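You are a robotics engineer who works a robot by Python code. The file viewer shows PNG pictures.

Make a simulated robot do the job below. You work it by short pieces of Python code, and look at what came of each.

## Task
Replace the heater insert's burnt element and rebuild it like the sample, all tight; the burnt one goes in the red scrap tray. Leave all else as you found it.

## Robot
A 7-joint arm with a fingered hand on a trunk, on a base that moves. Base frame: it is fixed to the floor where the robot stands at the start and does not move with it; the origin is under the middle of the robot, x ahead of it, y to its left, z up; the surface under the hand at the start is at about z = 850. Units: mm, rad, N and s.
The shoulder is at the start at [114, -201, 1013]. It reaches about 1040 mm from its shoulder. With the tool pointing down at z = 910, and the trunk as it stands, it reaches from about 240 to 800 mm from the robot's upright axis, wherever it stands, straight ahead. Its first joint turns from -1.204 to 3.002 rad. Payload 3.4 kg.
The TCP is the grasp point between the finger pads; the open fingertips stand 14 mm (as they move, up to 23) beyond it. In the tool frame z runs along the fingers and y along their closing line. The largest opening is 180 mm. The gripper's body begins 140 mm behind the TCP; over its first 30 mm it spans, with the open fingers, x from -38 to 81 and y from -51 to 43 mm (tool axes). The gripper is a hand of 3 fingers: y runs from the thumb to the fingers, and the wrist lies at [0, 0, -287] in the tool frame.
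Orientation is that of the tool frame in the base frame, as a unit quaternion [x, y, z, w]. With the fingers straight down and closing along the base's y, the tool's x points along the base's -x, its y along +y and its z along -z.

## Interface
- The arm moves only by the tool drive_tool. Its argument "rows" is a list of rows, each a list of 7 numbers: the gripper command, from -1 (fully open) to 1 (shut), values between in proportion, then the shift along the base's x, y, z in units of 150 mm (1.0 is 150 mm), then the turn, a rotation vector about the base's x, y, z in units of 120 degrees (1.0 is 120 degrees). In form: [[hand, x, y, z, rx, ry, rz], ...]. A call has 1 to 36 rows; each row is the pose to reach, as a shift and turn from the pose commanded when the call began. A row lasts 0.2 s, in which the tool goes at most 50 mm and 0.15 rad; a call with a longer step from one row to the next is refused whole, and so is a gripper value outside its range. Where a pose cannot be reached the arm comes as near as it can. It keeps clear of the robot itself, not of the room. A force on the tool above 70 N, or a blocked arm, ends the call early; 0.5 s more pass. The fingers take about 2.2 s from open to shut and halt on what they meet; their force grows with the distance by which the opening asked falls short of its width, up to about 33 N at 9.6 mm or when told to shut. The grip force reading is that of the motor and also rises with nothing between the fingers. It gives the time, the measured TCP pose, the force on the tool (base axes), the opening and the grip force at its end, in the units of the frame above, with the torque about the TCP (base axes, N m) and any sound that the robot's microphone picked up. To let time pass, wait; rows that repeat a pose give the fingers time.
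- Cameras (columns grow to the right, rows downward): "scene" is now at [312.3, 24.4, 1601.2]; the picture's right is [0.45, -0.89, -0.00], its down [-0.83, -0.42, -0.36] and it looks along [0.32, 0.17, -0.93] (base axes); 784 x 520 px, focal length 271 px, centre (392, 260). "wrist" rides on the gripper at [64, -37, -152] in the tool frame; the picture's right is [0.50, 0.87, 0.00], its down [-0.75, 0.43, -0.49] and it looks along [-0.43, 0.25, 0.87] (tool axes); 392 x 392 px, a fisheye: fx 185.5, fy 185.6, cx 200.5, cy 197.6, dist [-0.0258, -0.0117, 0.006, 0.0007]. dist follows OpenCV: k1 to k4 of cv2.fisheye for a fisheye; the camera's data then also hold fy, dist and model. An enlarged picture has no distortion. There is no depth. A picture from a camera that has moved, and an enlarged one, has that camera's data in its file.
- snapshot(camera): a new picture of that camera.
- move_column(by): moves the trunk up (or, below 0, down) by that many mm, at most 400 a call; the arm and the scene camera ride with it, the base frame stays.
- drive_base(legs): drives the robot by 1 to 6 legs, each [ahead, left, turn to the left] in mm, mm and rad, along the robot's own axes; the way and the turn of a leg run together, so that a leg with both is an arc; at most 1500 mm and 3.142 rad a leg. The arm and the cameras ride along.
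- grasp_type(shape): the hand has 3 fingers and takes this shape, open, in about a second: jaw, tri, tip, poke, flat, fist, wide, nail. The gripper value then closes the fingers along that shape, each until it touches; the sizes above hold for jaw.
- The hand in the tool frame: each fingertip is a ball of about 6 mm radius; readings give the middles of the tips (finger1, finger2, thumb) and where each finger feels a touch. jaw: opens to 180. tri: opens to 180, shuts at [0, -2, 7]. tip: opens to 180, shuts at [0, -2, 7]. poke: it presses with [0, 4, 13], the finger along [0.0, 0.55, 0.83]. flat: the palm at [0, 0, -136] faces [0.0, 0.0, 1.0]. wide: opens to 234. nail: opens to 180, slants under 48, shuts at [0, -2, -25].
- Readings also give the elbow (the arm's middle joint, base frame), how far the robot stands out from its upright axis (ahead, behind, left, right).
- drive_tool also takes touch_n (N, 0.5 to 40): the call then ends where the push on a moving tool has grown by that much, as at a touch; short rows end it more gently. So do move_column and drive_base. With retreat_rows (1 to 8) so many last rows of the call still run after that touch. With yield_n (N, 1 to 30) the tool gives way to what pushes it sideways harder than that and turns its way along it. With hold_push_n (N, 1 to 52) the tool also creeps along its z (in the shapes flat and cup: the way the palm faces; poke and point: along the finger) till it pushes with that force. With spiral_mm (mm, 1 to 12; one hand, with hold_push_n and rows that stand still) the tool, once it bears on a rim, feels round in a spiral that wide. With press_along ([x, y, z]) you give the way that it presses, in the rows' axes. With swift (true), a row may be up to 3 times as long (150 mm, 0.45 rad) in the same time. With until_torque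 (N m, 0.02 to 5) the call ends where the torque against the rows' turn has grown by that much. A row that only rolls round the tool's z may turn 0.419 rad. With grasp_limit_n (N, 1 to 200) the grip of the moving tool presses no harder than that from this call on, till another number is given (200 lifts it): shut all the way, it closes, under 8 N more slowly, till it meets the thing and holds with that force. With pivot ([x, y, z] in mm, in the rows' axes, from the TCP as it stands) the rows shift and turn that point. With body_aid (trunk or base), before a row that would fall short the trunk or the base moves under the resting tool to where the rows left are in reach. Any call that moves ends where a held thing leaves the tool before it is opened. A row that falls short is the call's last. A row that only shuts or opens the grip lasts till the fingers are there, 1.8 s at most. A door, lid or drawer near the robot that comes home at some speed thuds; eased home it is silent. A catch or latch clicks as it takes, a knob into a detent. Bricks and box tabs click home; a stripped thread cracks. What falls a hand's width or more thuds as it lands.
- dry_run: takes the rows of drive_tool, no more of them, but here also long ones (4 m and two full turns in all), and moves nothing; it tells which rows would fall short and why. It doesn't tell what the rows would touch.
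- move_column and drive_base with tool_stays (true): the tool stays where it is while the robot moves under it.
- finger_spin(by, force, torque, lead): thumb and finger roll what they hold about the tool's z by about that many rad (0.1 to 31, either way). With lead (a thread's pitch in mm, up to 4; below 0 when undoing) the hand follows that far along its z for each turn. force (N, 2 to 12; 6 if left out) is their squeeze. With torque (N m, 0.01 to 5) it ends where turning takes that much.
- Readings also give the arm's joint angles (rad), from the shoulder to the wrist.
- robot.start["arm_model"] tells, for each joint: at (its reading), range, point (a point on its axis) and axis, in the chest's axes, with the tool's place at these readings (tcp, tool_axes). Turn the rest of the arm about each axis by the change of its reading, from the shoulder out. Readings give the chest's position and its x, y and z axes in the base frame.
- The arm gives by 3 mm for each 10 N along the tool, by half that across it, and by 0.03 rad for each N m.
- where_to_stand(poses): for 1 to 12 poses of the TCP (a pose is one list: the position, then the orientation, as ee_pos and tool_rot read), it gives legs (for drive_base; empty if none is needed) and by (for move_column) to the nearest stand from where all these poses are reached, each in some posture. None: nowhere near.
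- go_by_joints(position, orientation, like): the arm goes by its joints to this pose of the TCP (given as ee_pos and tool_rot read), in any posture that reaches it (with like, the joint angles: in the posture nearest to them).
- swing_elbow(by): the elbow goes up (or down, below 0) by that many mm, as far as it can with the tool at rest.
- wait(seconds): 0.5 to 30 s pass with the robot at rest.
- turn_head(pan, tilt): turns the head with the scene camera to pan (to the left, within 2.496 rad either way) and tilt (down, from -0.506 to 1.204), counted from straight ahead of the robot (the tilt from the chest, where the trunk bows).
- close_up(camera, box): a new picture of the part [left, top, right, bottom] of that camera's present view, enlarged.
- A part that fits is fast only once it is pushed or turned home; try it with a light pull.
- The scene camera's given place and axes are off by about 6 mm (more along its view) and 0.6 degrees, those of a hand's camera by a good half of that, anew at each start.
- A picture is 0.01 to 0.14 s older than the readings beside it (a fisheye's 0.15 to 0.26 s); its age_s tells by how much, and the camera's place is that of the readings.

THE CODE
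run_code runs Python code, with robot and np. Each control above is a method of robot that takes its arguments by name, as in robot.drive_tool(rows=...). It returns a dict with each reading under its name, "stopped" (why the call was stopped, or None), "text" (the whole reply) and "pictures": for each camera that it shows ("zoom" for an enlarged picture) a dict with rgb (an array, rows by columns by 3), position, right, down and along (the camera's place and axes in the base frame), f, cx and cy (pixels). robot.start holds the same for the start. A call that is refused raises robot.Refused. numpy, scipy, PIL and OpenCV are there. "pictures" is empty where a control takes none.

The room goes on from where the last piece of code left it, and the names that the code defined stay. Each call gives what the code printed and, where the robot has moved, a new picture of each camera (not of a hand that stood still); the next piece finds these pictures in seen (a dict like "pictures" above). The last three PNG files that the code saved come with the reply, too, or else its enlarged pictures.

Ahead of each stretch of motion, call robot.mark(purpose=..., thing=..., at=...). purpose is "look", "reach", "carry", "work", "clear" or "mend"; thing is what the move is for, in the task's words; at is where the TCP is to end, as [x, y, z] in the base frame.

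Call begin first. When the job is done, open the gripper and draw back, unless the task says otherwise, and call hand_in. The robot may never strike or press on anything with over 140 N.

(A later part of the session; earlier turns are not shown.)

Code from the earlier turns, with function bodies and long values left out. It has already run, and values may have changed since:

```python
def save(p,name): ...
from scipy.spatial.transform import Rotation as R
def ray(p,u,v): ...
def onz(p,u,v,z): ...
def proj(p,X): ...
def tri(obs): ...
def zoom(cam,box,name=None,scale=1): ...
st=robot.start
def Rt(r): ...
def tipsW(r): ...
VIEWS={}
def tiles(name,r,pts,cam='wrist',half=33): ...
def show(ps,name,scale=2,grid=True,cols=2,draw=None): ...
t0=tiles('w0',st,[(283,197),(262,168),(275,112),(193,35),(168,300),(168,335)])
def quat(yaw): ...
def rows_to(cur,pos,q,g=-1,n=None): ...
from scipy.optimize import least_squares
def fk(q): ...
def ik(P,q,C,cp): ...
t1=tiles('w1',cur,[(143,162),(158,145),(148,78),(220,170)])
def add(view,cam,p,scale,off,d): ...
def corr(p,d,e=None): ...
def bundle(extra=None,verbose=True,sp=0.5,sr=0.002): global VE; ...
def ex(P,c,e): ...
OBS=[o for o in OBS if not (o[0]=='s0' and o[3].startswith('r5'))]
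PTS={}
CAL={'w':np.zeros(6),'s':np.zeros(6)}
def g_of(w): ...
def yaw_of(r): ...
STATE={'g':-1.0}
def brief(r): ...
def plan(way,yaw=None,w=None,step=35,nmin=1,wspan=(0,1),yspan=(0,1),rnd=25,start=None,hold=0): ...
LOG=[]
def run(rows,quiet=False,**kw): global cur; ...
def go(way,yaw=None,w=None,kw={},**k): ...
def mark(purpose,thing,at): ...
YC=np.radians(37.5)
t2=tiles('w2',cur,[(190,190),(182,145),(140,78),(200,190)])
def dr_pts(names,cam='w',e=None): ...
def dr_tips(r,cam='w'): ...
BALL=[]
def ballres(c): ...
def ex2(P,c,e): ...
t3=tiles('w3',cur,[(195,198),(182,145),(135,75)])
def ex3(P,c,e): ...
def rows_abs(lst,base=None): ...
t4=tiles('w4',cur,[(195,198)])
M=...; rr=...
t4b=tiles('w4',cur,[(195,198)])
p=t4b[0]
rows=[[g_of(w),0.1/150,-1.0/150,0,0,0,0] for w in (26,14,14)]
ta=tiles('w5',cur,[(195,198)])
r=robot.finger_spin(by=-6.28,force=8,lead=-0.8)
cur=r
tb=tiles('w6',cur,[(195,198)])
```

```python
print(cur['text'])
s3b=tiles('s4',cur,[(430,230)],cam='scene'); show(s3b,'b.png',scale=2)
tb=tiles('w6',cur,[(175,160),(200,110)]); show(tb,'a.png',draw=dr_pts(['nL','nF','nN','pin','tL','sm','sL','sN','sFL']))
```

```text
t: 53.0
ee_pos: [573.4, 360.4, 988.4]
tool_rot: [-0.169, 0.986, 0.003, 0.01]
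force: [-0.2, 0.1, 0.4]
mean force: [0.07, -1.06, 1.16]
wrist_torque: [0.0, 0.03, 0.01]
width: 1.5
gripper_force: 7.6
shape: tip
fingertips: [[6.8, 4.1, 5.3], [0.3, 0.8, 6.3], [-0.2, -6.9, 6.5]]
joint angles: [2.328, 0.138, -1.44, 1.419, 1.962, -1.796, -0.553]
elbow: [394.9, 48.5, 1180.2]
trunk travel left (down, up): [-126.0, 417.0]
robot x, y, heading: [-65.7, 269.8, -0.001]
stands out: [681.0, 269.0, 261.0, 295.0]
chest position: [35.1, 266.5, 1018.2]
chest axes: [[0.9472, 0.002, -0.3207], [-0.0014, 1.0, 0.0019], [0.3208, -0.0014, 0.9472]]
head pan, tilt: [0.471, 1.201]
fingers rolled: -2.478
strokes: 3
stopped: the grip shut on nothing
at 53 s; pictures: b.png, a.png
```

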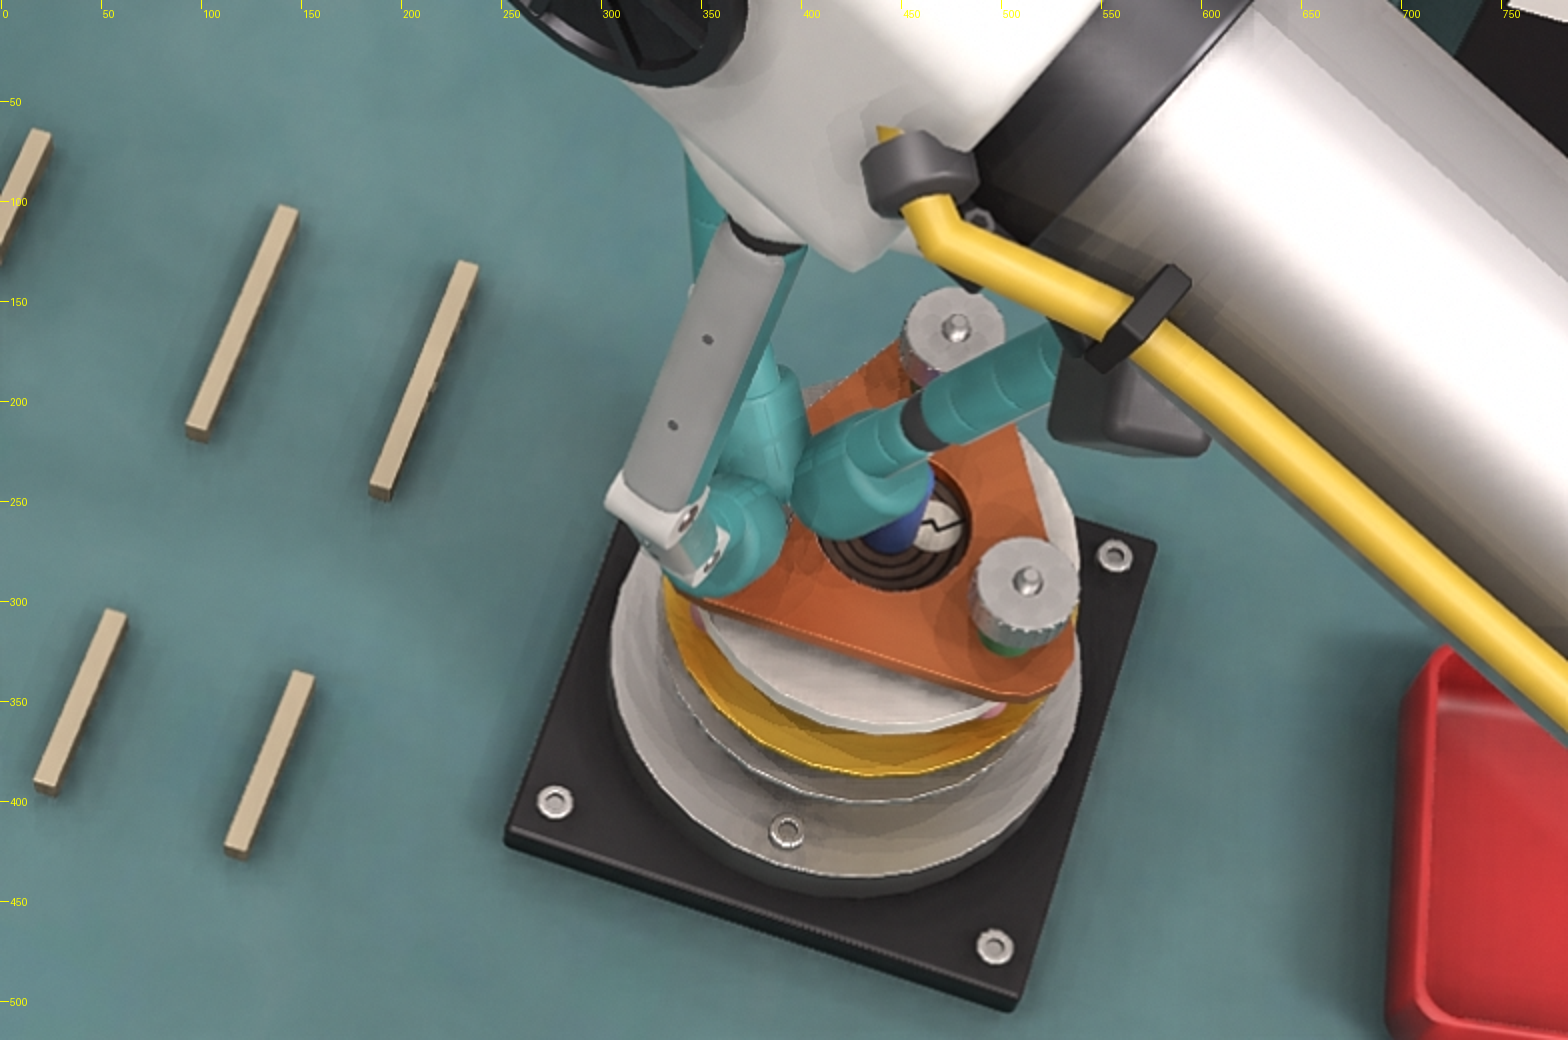

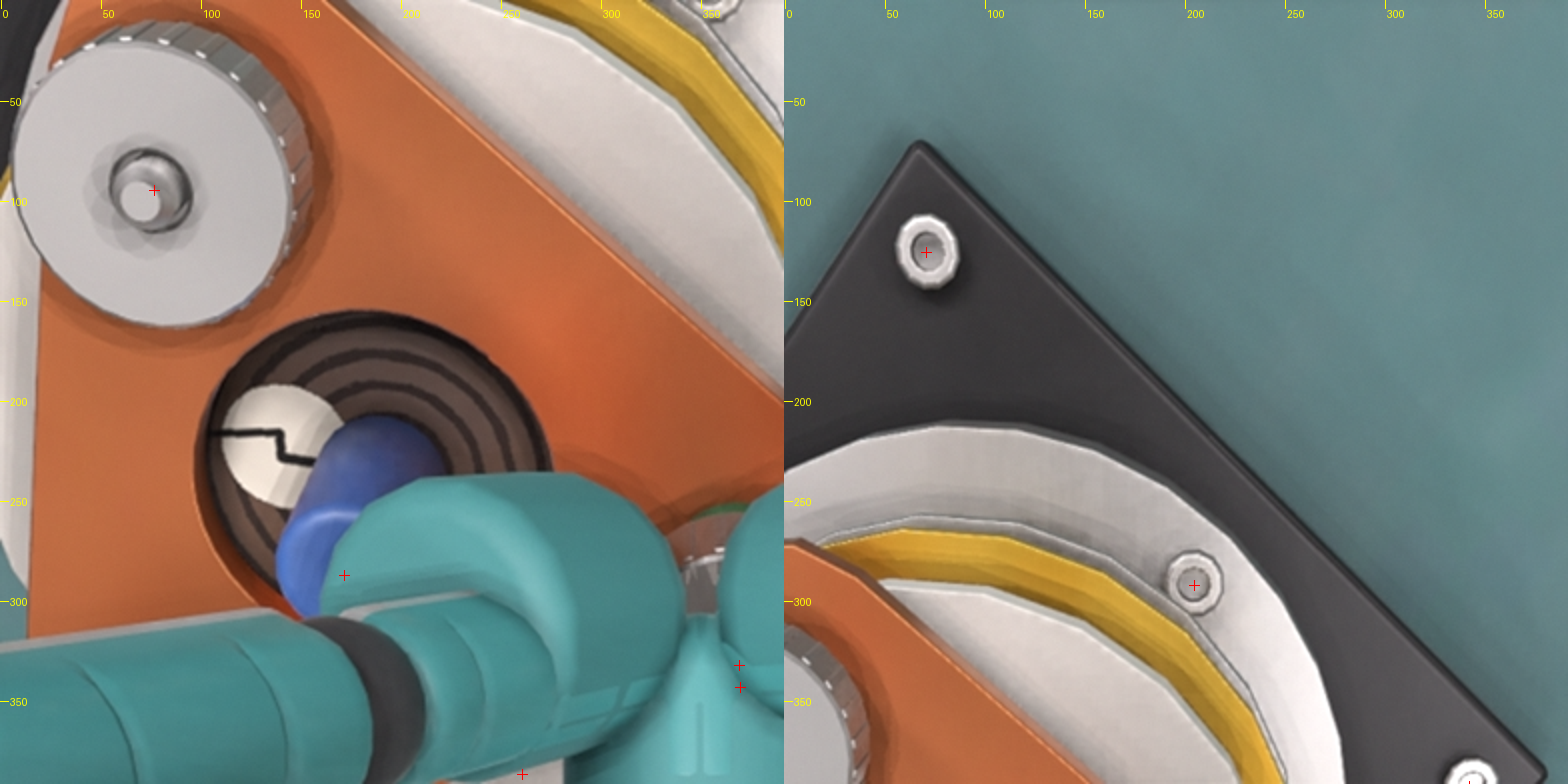

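```python
from scipy.ndimage import map_coordinates, gaussian_filter
MP=np.array([64.2,-37.1,-152.0]); _a=np.array([-0.4245,0.2451,0.8716]); _r=np.array([0.5,0.866,0.]); _a/=np.linalg.norm(_a); _r-=_a*(_a@_r); _r/=np.linalg.norm(_r)
MR=np.stack([_r,np.cross(_a,_r),_a],1)
def camM(p):
    U,_,Vt=np.linalg.svd(np.stack([p['right'],p['down'],p['along']],1)); return U@Vt
def tool_prior(r,p):
    R1=R.from_quat(r['tool_rot']); R2=R.from_matrix(camM(p)@MR.T)
    Rm=(R1*R.from_rotvec((R1.inv()*R2).as_rotvec()*.6)).as_matrix()
    return (np.array(r['ee_pos'])+p['position']-R2.as_matrix()@MP)/2,Rm
def pose_add(T,e): return T[0]+e[:3],R.from_rotvec(e[3:]).as_matrix()@T[1]
def cam_at(p,T,c=None):
    c=CAL['w'] if c is None else c
    q=dict(p); q['position']=T[0]+T[1]@(MP+MR@c[:3]); q['right'],q['down'],q['along']=(T[1]@MR@R.from_rotvec(c[3:]).as_matrix()).T
    return q
TID=(np.zeros(3),np.eye(3))
def prior_of(v): return tool_prior(VIEWS[v]['r'],VIEWS[v]['P'])
add('w4','w',t4[0],2,(0,0),dict(nL=(441,261),tL=(440,288),sFL=(624,392),pin=(67,441)))
add('w5','w',ta[0],2,(0,0),dict(nL=(461,264),tL=(460,292),sFL=(637,395),pin=(83,447)))
add('w6','w',tb[0],2,(0,0),dict(nN=(151,185),tN=(139,201)))
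add('w6','w',tb[1],2,(784,0),dict(sN=(927,251),sm=(1194,583)))
BALLT=[(p,u,v,np.array(LOG[0]['fingertips'][k//7])) for k,(p,u,v,X) in enumerate(BALL)]
TP={}
def bundle2(verbose=True):
    names=sorted({o[3] for o in OBS}); views=sorted({o[0] for o in OBS})
    PR={v:prior_of(v) for v in views if v[0]=='w'}
    x0=np.r_[CAL['w'],CAL['s'],np.zeros(6*len(views)),np.ravel([PTS[n] for n in names])]
    def un(x): return {'w':x[:6],'s':x[6:12]},{v:x[12+6*i:18+6*i] for i,v in enumerate(views)},{n:x[12+6*len(views)+3*i:][:3] for i,n in enumerate(names)}
    def f(x):
        c,e,P=un(x); res=[]; T={v:pose_add(PR[v],e[v]) for v in PR}; cache={}
        for v,cam,p,n,u,w in OBS:
            if id(p) not in cache: cache[id(p)]=cam_at(p,T[v],c['w']) if cam=='w' else corr(p,c['s'],e[v])
            res+=list((proj(cache[id(p)],P[n])[0]-[u,w])/0.8)
        res+=list(c['w']/([2.5,2.5,4]+[.005]*3))+list(c['s']/([5]*3+[.009]*3))
        for v in views: res+=list(e[v]/([.6]*3+[.002]*3))
        res+=ex(P,c,e)
        for p,u,w,X in BALLT:
            o,d=ray(cam_at(p,TID,c['w']),u,w); res.append((np.linalg.norm(np.cross(X-o,d))-5.9)/1.2)
        res+=list((T['w5'][1].T@(P['nL']-T['w5'][0]))[:2]/.3)+[((T['w3'][1].T@(P['nL']-T['w3'][0]))[2]-10.7)/.6]
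        return np.array(res)
    s=least_squares(f,x0,x_scale='jac'); c,e,P=un(s.x); CAL.update(c); PTS.update(P); TP.update({v:pose_add(PR[v],e[v]) for v in PR})
    global VE; VE=e
    if verbose:
        print('rms',np.sqrt(np.mean(s.fun[:2*len(OBS)]**2))*.8,OBS[np.abs(s.fun[:2*len(OBS)]).argmax()//2][0::3],s.fun[-23:])
        for k in c: print(k,c[k][:3],c[k][3:]*1000)
        for v in views: print(v,e[v][:3],e[v][3:]*1000,TP[v][0] if v in TP else '')
        for n in names: print(n,P[n])
bundle2()
CEN=(PTS['nL']+PTS['nN']+PTS['nF'])/3; print(CEN,[np.degrees(np.arctan2(*(PTS[n]-CEN)[1::-1])) for n in ('nL','nN','nF')])
def circ(c,r,n=72):
    a=np.linspace(0,2*np.pi,n+1); return np.array(c)+np.stack([r*np.cos(a),r*np.sin(a),0*a],1)
def dr_circ(view,cs):
    def f(p,d,sc):
        q=cam_at(p,TP[view]) if view[0]=='w' else corr(p,CAL['s'],VE.get(view))
        for c,r in cs:
            for u in proj(q,circ(c,r,48))*sc: d.ellipse([u[0]-1,u[1]-1,u[0]+1,u[1]+1],fill='red')
    return f
def rz(view,p,u,v,c,r):
    # height at which the ray crosses the cylinder of radius r about c (near and far crossing)
    q=cam_at(p,TP[view]) if view[0]=='w' else corr(p,CAL['s'],VE.get(view))
    o,d=ray(q,u,v); o2=o[:2]-np.array(c[:2]); t=np.roots([d[:2]@d[:2],2*o2@d[:2],o2@o2-r*r]); return np.sort(np.real(o[2]+t*d[2]))[::-1]
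def fitcirc(obs,x0):
    def f(x):
        out=[]
        for view,p,u,v in obs:
            q=cam_at(p,TP[view]) if view[0]=='w' else corr(p,CAL['s'],VE.get(view))
            out.append(np.linalg.norm(onz(q,u,v,x[2])[:2]-x[:2])-x[3])
        return out
    s=least_squares(f,x0); return s.x,np.abs(s.fun).max()
H=lambda v,p,sc,off,pts:[(v,p,(x-off)/sc,y/sc) for x,y in pts]
print('clamp hole',fitcirc(H('w0',t0[0],2,0,[(432,412),(410,372),(330,509),(254,460),(280,495)])+H('w1',t1[0],2,0,[(285,415),(375,337),(499,460),(420,542),(330,510),(460,375)])+H('w6',tb[0],2,0,[(194,470),(370,310),(500,365),(240,365),(260,590)])+H('w2',t2[0],2,0,[(390,280),(240,417),(340,385),(360,190)]),[*CEN[:2],945,15]))
print('nut top',fitcirc(H('w5',ta[0],2,0,[(321,264),(601,264),(461,137),(461,391)])+H('w1',t1[0],2,0,[(505,455),(651,460),(572,388),(583,528)]),[*PTS['nL'],10]))
print('white top',fitcirc(H('w1',t1[0],2,0,[(375,152),(470,163),(550,205),(610,262),(520,640),(600,598),(165,440)])+H('w0',t0[0],2,0,[(370,210),(450,228),(505,275),(102,420),(120,345),(130,515)])+H('w2',t2[1],2,784,[(1125,406),(1225,420),(1305,452),(940,455)]),[*CEN[:2],935,42]))
```

```text
rms 0.438268228805442 ('w3', 'pin') [-0.1   0.01  0.09  0.16  0.24  0.41  0.55  0.66  0.65  0.66  0.59  0.49  0.35  0.25 -0.09 -0.09 -0.16 -0.21 -0.27 -0.16 -0.19  0.62 -0.89]
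w [-0.09 -1.25  4.66] [-2.06 -0.4   8.08]
s [-2.66  5.11  0.35] [-3.01 -4.48 -2.18]
s0 [ 0.05  0.11 -0.06] [-0.53  0.41 -0.29] 
s1 [-0.05 -0.02  0.02] [ 0.14 -0.32  0.06] 
s3 [-0.04 -0.02  0.04] [ 0.25 -0.3   0.12] 
w0 [0.45 0.01 0.58] [ 0.83 -0.23 -0.41] [ 586.47  146.93 1091.48]
w1 [ 0.26 -0.96  0.14] [ 0.08  0.59 -0.59] [ 521.49  415.4  1091.7 ]
w2 [ 0.15  0.   -0.35] [-0.21  0.47 -0.44] [ 568.39  365.82 1015.65]
w3 [-0.19  0.66 -0.58] [0.17 0.12 0.94] [569.76 366.07 982.33]
w4 [ 0.07 -0.4   0.6 ] [-0.   -0.56  0.03] [570.85 366.83 974.33]
w5 [-0.38  0.27 -0.27] [-0.13 -0.1  -0.74] [571.25 365.35 973.26]
w6 [-0.29  0.41 -0.09] [-0.08 -0.22 -0.04] [572.91 361.53 988.11]
hold [477.79 210.85 890.57]
nF [629.28 341.42 972.42]
nL [571.38 365.5  972.17]
nN [579.38 303.32 972.38]
new [389.21  18.13 858.02]
pin [593.17 336.79 969.19]
r5a0 [406.14 312.75 858.04]
r5b0 [408.76 292.96 858.06]
r5b1 [444.04 297.84 858.49]
sFL [640.72 398.71 865.68]
sFR [654.76 288.98 865.68]
sL [531.36 384.63 865.69]
sN [545.41 275.09 865.66]
sm [544.14 330.71 879.44]
tF [629.37 341.35 976.23]
tL [571.55 365.49 976.35]
tN [579.54 303.52 976.46]
[593.35 336.74 972.32] [np.float64(127.38147845842302), np.float64(-112.67714050251553), np.float64(7.409104384075451)]
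clamp hole (array([593.05, 336.88, 949.61,  17.46]), np.float64(1.2699564168002127))
nut top (array([572.28, 365.7 , 970.55,  11.1 ]), np.float64(0.31852818930843085))
white top (array([593.56, 336.94, 935.02,  43.96]), np.float64(0.8616327758388849))
at 53 s; pictures: none, as the robot has not moved
```

```python
def est():
    P=robot.snapshot(camera='wrist')['pictures']['wrist']; T=tool_prior(cur,P)
    return dict(ee_pos=T[0],tool_rot=R.from_matrix(T[1]).as_quat())
def view(name,pts,half=33):
    P=robot.snapshot(camera='wrist')['pictures']['wrist']; T=tool_prior(cur,P); q=cam_at(P,T)
    uv=[proj(q,PTS[x] if isinstance(x,str) else x)[0] if (isinstance(x,str) or len(x)==3) else x for x in pts]
    out=tiles(name,cur,uv,half=half); TP[name]=T; return out
def dr(view_,names=(),circs=(),tool=()):
    def f(p,d,sc):
        q=cam_at(p,TP[view_])
        for n in names:
            u=proj(q,PTS[n] if isinstance(n,str) else n)[0]*sc; d.line([u[0]-5,u[1],u[0]+5,u[1]],fill='red'); d.line([u[0],u[1]-5,u[0],u[1]+5],fill='red')
        for c,r in circs:
            for u in proj(q,circ(c,r,36))*sc: d.ellipse([u[0]-1,u[1]-1,u[0]+1,u[1]+1],fill='red')
        q=cam_at(p,TID)
        for c,r in tool:
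            for u in proj(q,circ(c,r,36))*sc: d.ellipse([u[0]-1,u[1]-1,u[0]+1,u[1]+1],fill='yellow')
    return f
def base_of(v): return dict(ee_pos=TP[v][0],tool_rot=R.from_matrix(TP[v][1]).as_quat())
STATE['g']=g_of(1.5)
tgt=np.array([593.2,336.8,968.5])
mark('reach','blue probe',tgt)
go([[573.5,361,1000],[*tgt[:2],1000],tgt],YC,28,nmin=10,wspan=(0.1,.55),yspan=(0.1,0.6),rnd=10,start=base_of('w6'))
t=view('w7',[tgt,'sN']); show(t,'a.png',draw=dr('w7',['nL','nF','nN','pin','sm','sL','sN','sFL','sFR'],tool=[((0,0,TP['w7'][0][2]-969.2),5.5)]))
```

```text
t 55.6 pos [593.0, 336.4, 968.9] yaw 37.2 tilt [-1.3 -2.5] F [0.9, -0.2, 0.7] T [0.0, -0.02, -0.01] w 28.0 gf 0.0 stop None
    fingertips: [[17.6, 10.7, 7.1], [-17.9, 10.0, 7.3], [-0.5, -20.2, 7.2]]
    joints allow a turn about the tool's z of: [4.363, -2.094]
at 56 s; pictures: scene, wrist, a.png
```

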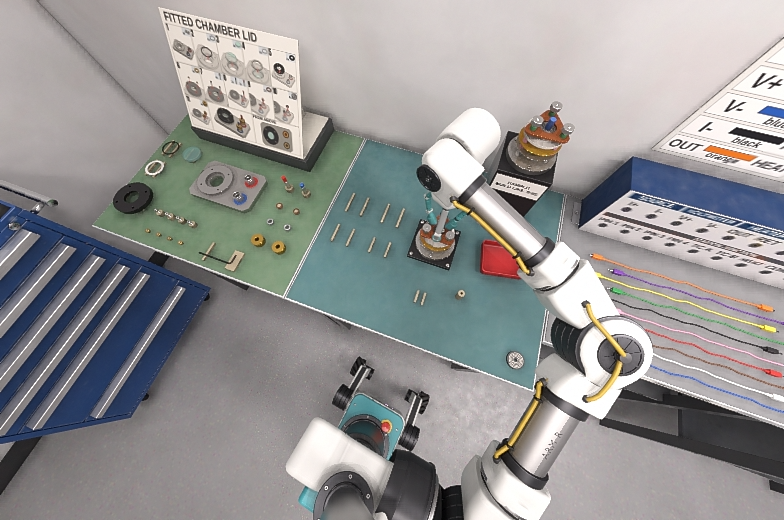

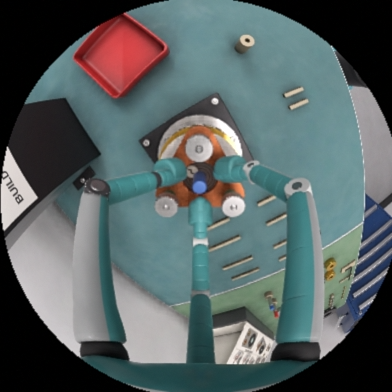

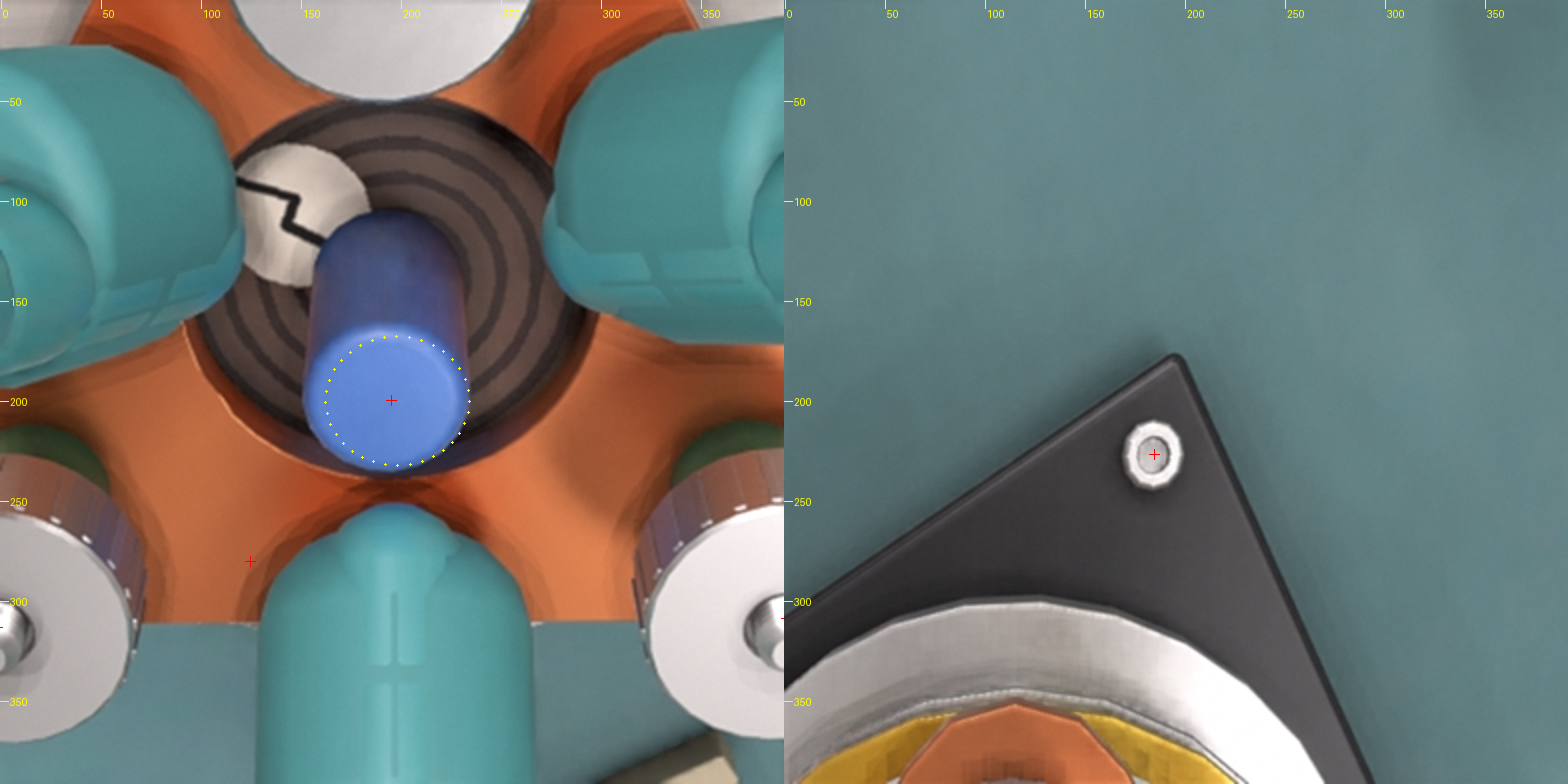

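```python
add('w7','w',t[0],2,(0,0),dict(pin=(386,401))); add('w7','w',t[1],2,(784,0),dict(sN=(1153,455)))
th=view('w7',['hold','sFR','nL','nF']); th_=th
def cam_shift(right,down):
    a=yaw_of(cur); return right*np.array([np.cos(a+2*np.pi/3),np.sin(a+2*np.pi/3),0])+down*np.array([np.cos(a+np.pi/6),np.sin(a+np.pi/6),0])
def rel(lst): return [[float(x) for x in [g_of(w) if w is not None else STATE['g'],*(np.array(d)/150),0,0,0]] for w,d in lst]
mark('carry','blue probe',[477.8,210.9,920])
d=cam_shift(-0.7,0)
run(rel([(18,d),(4,d),(4,d)]),grasp_limit_n=8)
GRIP_PROBE=est(); print(GRIP_PROBE)
run(rel([(None,(0,0,z)) for z in (2,5,10,17,25,35,47,60,72,80)]))
show(th,'b.png',draw=dr('w7',['nL','nF','nN','hold','sFR']))
s5=tiles('s5',cur,[(440,225)],cam='scene'); show(s5,'c.png',scale=1.5)
t=view('w8',[(200,170)],half=45); show(t,'a.png',draw=dr('w8',['nL','nF','nN'],tool=[((0,0,-0.5),6)]))
```

```text
t 57.3 pos [593.6, 335.8, 976.2] yaw 37.2 tilt [6.3 0. ] F [-1.4, -0.8, 15.0] T [0.08, -0.05, -0.03] w 8.0 gf 7.4 stop None
    mean force: [-0.51, -1.23, 6.65]
    fingertips: [[4.4, 2.2, 5.0], [-7.9, 3.6, 6.2], [0.1, -4.1, 5.0]]
    joints allow a turn about the tool's z of: [4.363, -2.094]
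{'ee_pos': array([592.76, 335.27, 976.41]), 'tool_rot': array([-0.32,  0.95, -0.  ,  0.  ])}
t 58.6 pos [593.5, 335.5, 977.9] yaw 37.4 tilt [ 0.6 -1.9] F [2.4, 0.0, 4.2] T [0.01, 0.03, 0.01] w 6.5 gf 8.4 stop stopped in row 5: the held thing left the tool; the commanded pose is now the measured one
    fingertips: [[2.8, 1.5, 5.1], [-4.2, 2.1, 4.5], [0.1, -4.1, 5.0]]
    joints allow a turn about the tool's z of: [4.363, -2.094]
    stopped in row 5: the held thing left the tool; the commanded pose is now the measured one
at 59 s; pictures: scene, wrist, b.png, c.png, a.png
```

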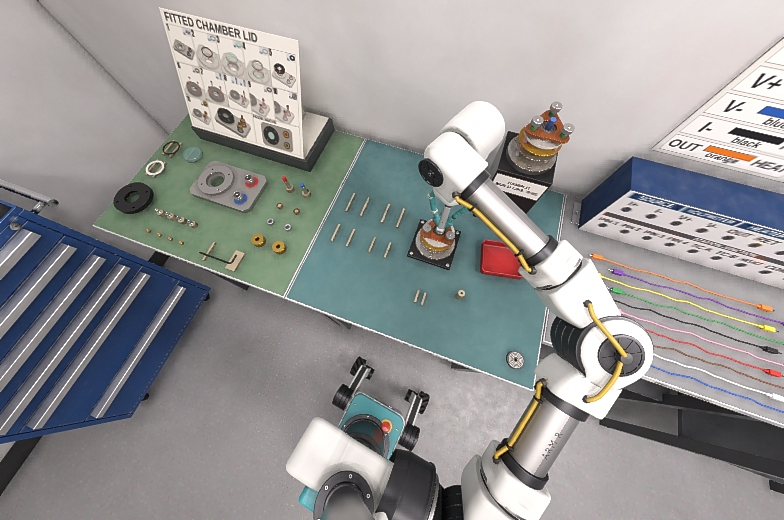

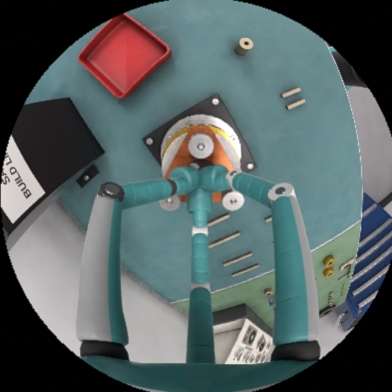

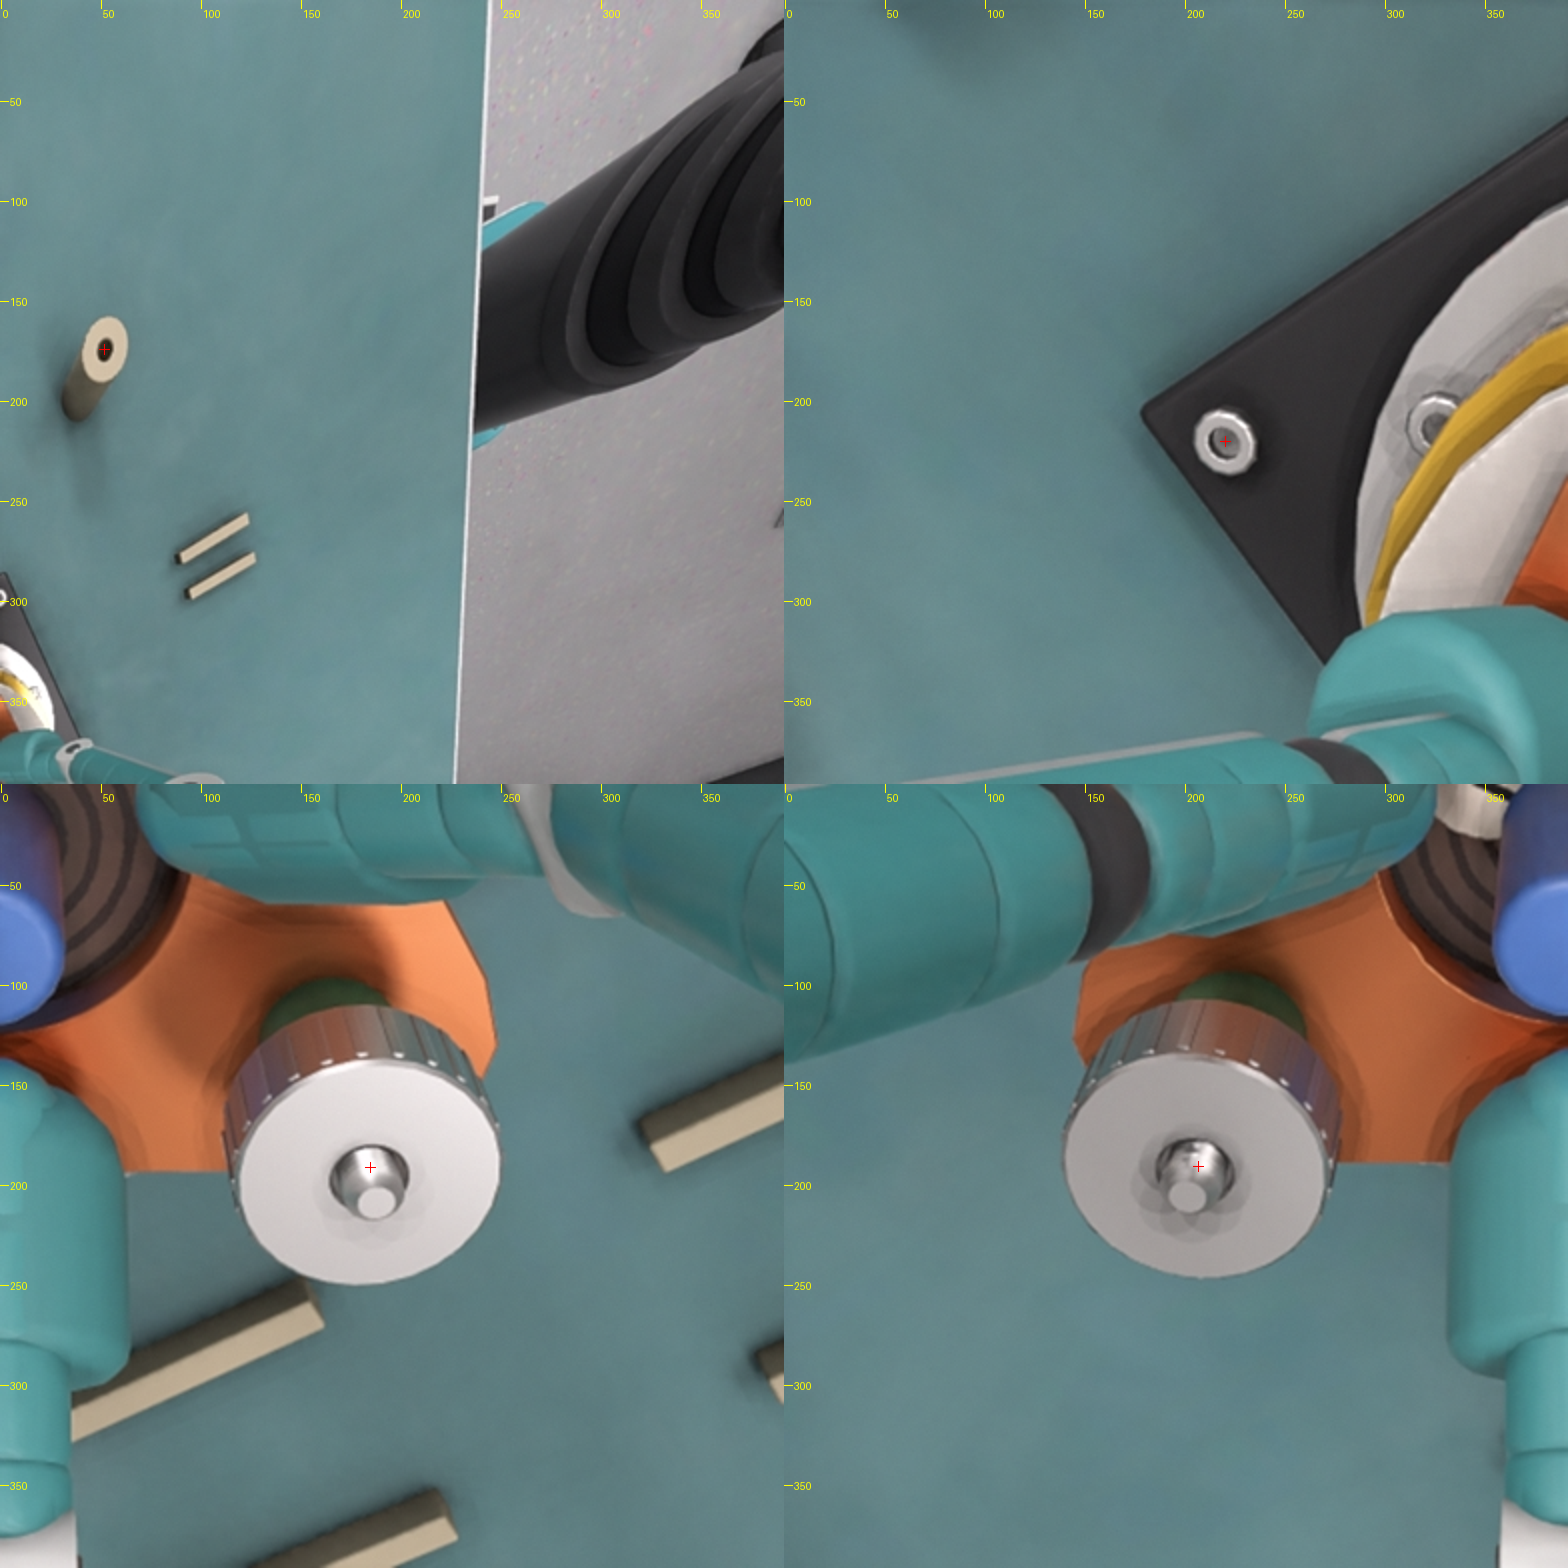

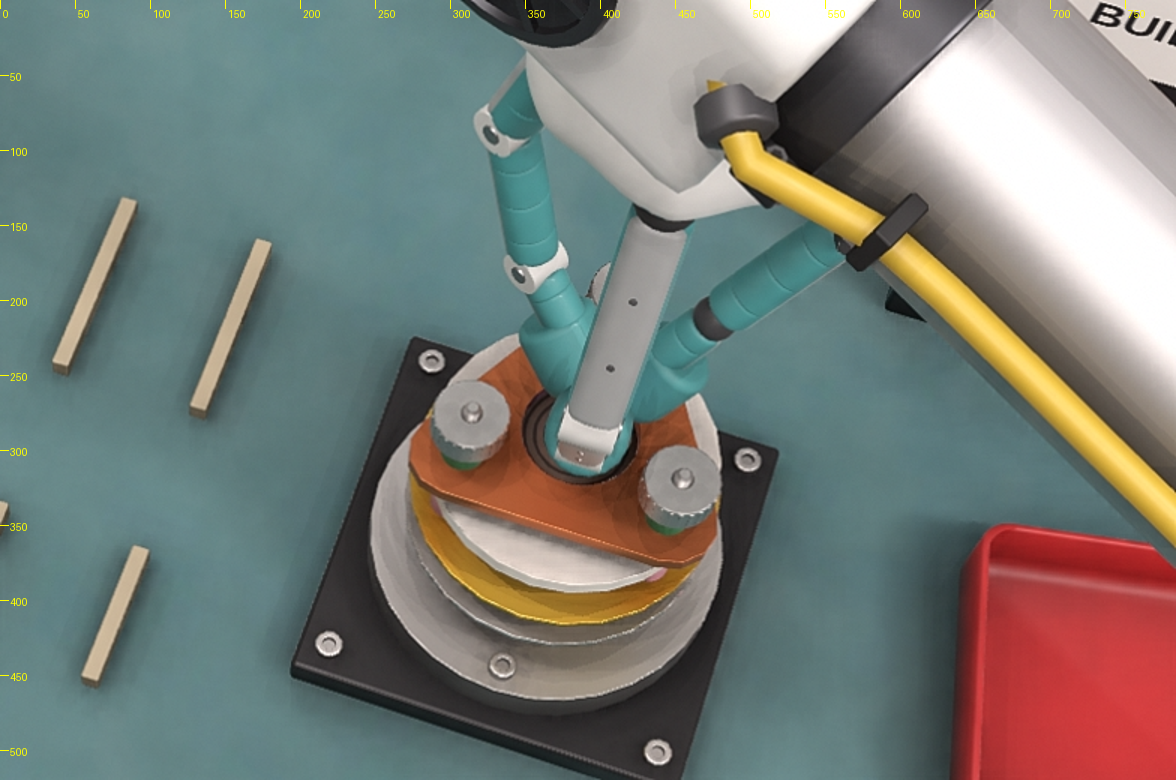

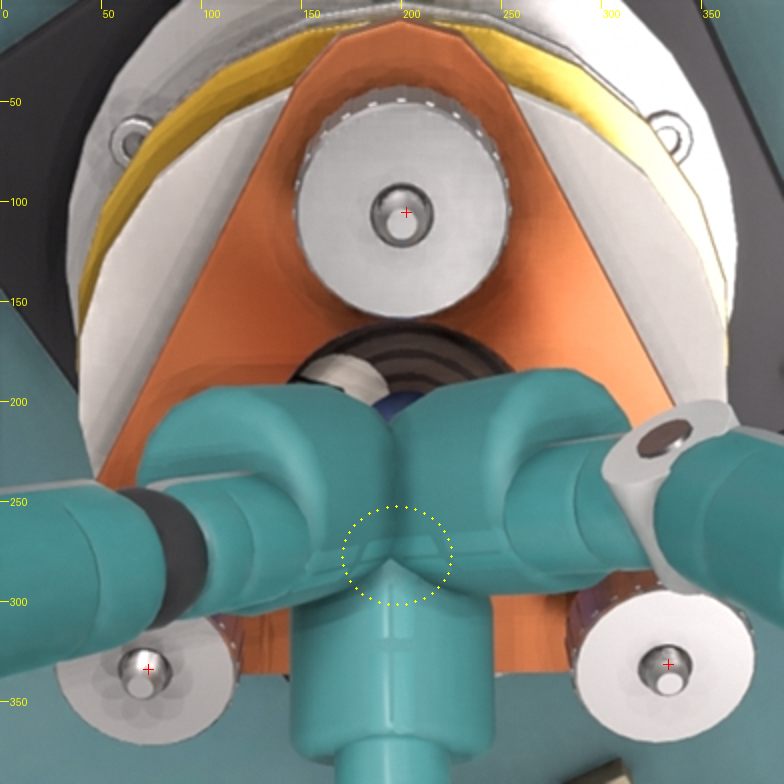

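```python
b=base_of('w8'); print(b)
mark('mend','blue probe',[593.2,336.8,965])
x,y=593.3,336.8
run(rows_abs([(8,(x,y,981),YC),(26,(x,y,982),YC),(26,(x,y,979),YC),(26,(x,y,973),YC),(26,(x,y,968),YC),(26,(x,y,965),YC)],dict(ee_pos=b['ee_pos']-[0,0,0],tool_rot=b['tool_rot'])))
t=view('w9',[PTS['pin']]); show(t,'a.png',draw=dr('w9',['nL','nF','nN','pin'],circs=[(PTS['pin']-[0,0,28],6.2),((*CEN[:2],949.5),17.5)],tool=[((0,0,TP['w9'][0][2]-969.2),6.2)]))
print(TP['w9'][0])
```

```text
{'ee_pos': array([594.21, 335.66, 979.68]), 'tool_rot': array([-0.32,  0.95, -0.  ,  0.  ])}
t 60.3 pos [593.6, 336.3, 964.2] yaw 37.2 tilt [-0.6 -4.4] F [0.7, 0.7, -0.5] T [-0.03, 0.04, -0.02] w 27.0 gf 0.0 stop None
    fingertips: [[16.4, 9.5, 7.4], [-17.3, 9.8, 6.8], [-0.3, -19.5, 7.2]]
    joints allow a turn about the tool's z of: [4.363, -2.094]
[593.31 336.46 964.4 ]
at 60 s; pictures: scene, wrist, a.png
```

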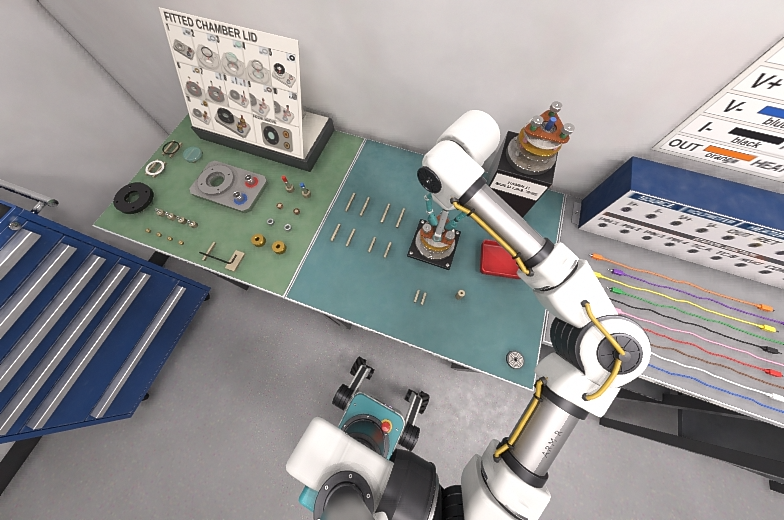

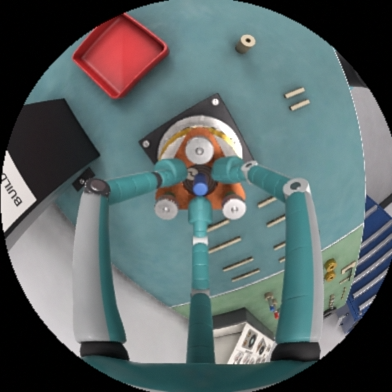

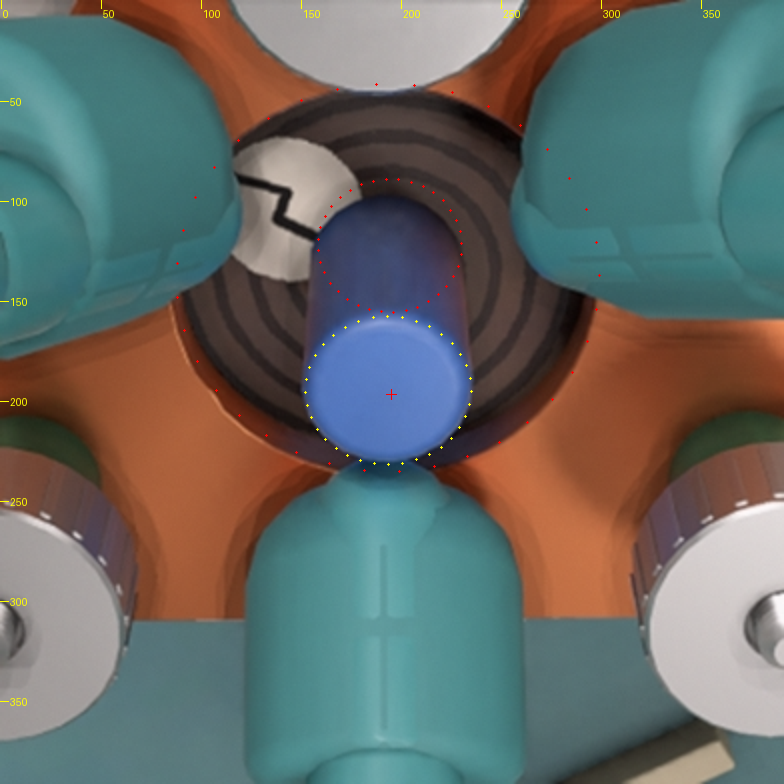

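```python
run(rel([(17,(0,0,0)),(9,(0,0,0)),(9,(0,0,0)),(9,(0,0,0))]),grasp_limit_n=4)
t=view('w10',[PTS['pin']]); show(t,'a.png',draw=dr('w10',['nL','nF','nN','pin'],tool=[((0,0,TP['w10'][0][2]-969.2),6.2)]))
print(TP['w10'][0])
```

```text
t 62.3 pos [592.7, 335.1, 965.7] yaw 37.2 tilt [-1.3 -2.5] F [-0.1, 0.6, 7.0] T [-0.01, 0.0, 0.01] w 10.9 gf 3.3 stop None
    mean force: [-0.11, 0.2, 3.67]
    fingertips: [[8.0, 4.5, 5.6], [-9.5, 5.0, 7.2], [-0.5, -9.8, 5.6]]
    joints allow a turn about the tool's z of: [4.363, -2.094]
[592.83 335.35 965.66]
at 62 s; pictures: scene, wrist, a.png
```

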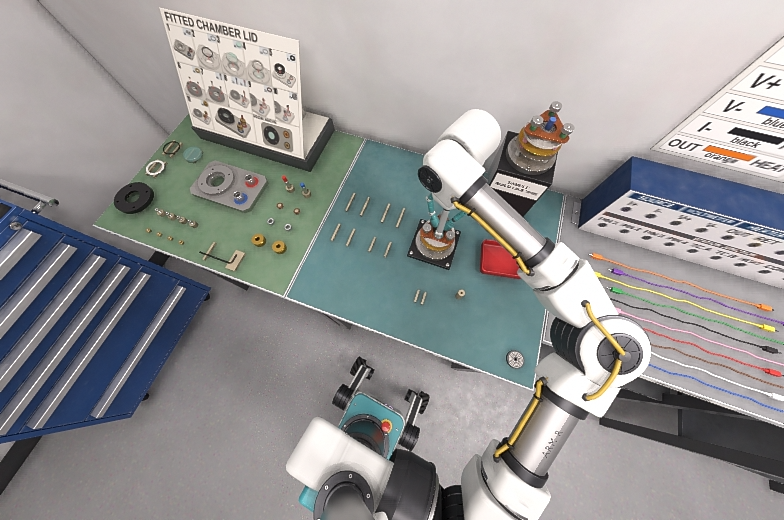

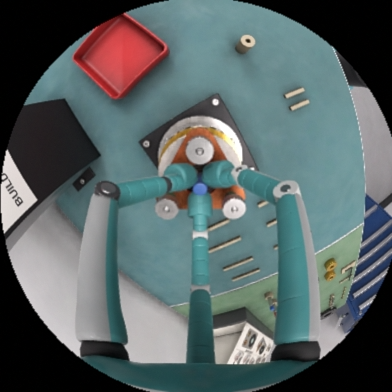

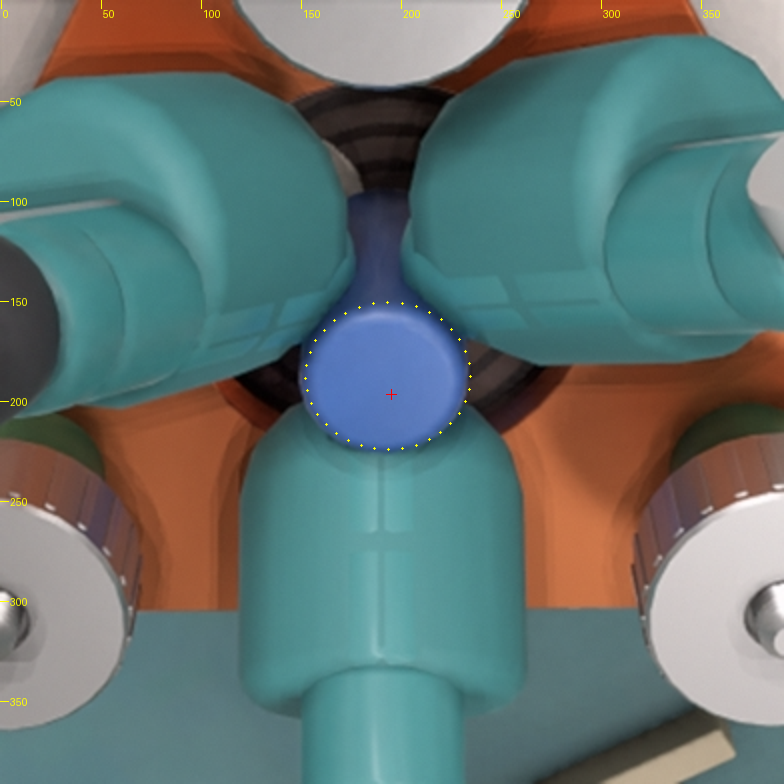

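```python
GRIP_PROBE=TP['w10']
mark('carry','blue probe',[477.8,210.9,920])
run(rel([(None,(0,0,z)) for z in (2,5,9,15,23,33,45,58,70,80)]))
s5=tiles('s5',cur,[(440,215)],cam='scene'); show(s5,'c.png',scale=1.5)
t=view('w11',[(200,170)],half=45); show(t,'a.png',draw=dr('w11',['nL','nF','nN'],tool=[((0,0,-4),6)]))
```

```text
t 64.1 pos [591.6, 334.5, 989.1] yaw 37.3 tilt [ 3.2 -3.2] F [-1.0, -0.2, 0.4] T [0.01, 0.0, -0.01] w 9.7 gf 0.0 stop stopped in row 7: the held thing left the tool; the commanded pose is now the measured one
    fingertips: [[8.5, 5.0, 7.6], [-8.7, 5.1, 7.1], [-0.1, -10.2, 7.2]]
    joints allow a turn about the tool's z of: [4.363, -2.094]
    stopped in row 7: the held thing left the tool; the commanded pose is now the measured one
at 64 s; pictures: scene, wrist, c.png, a.png
```

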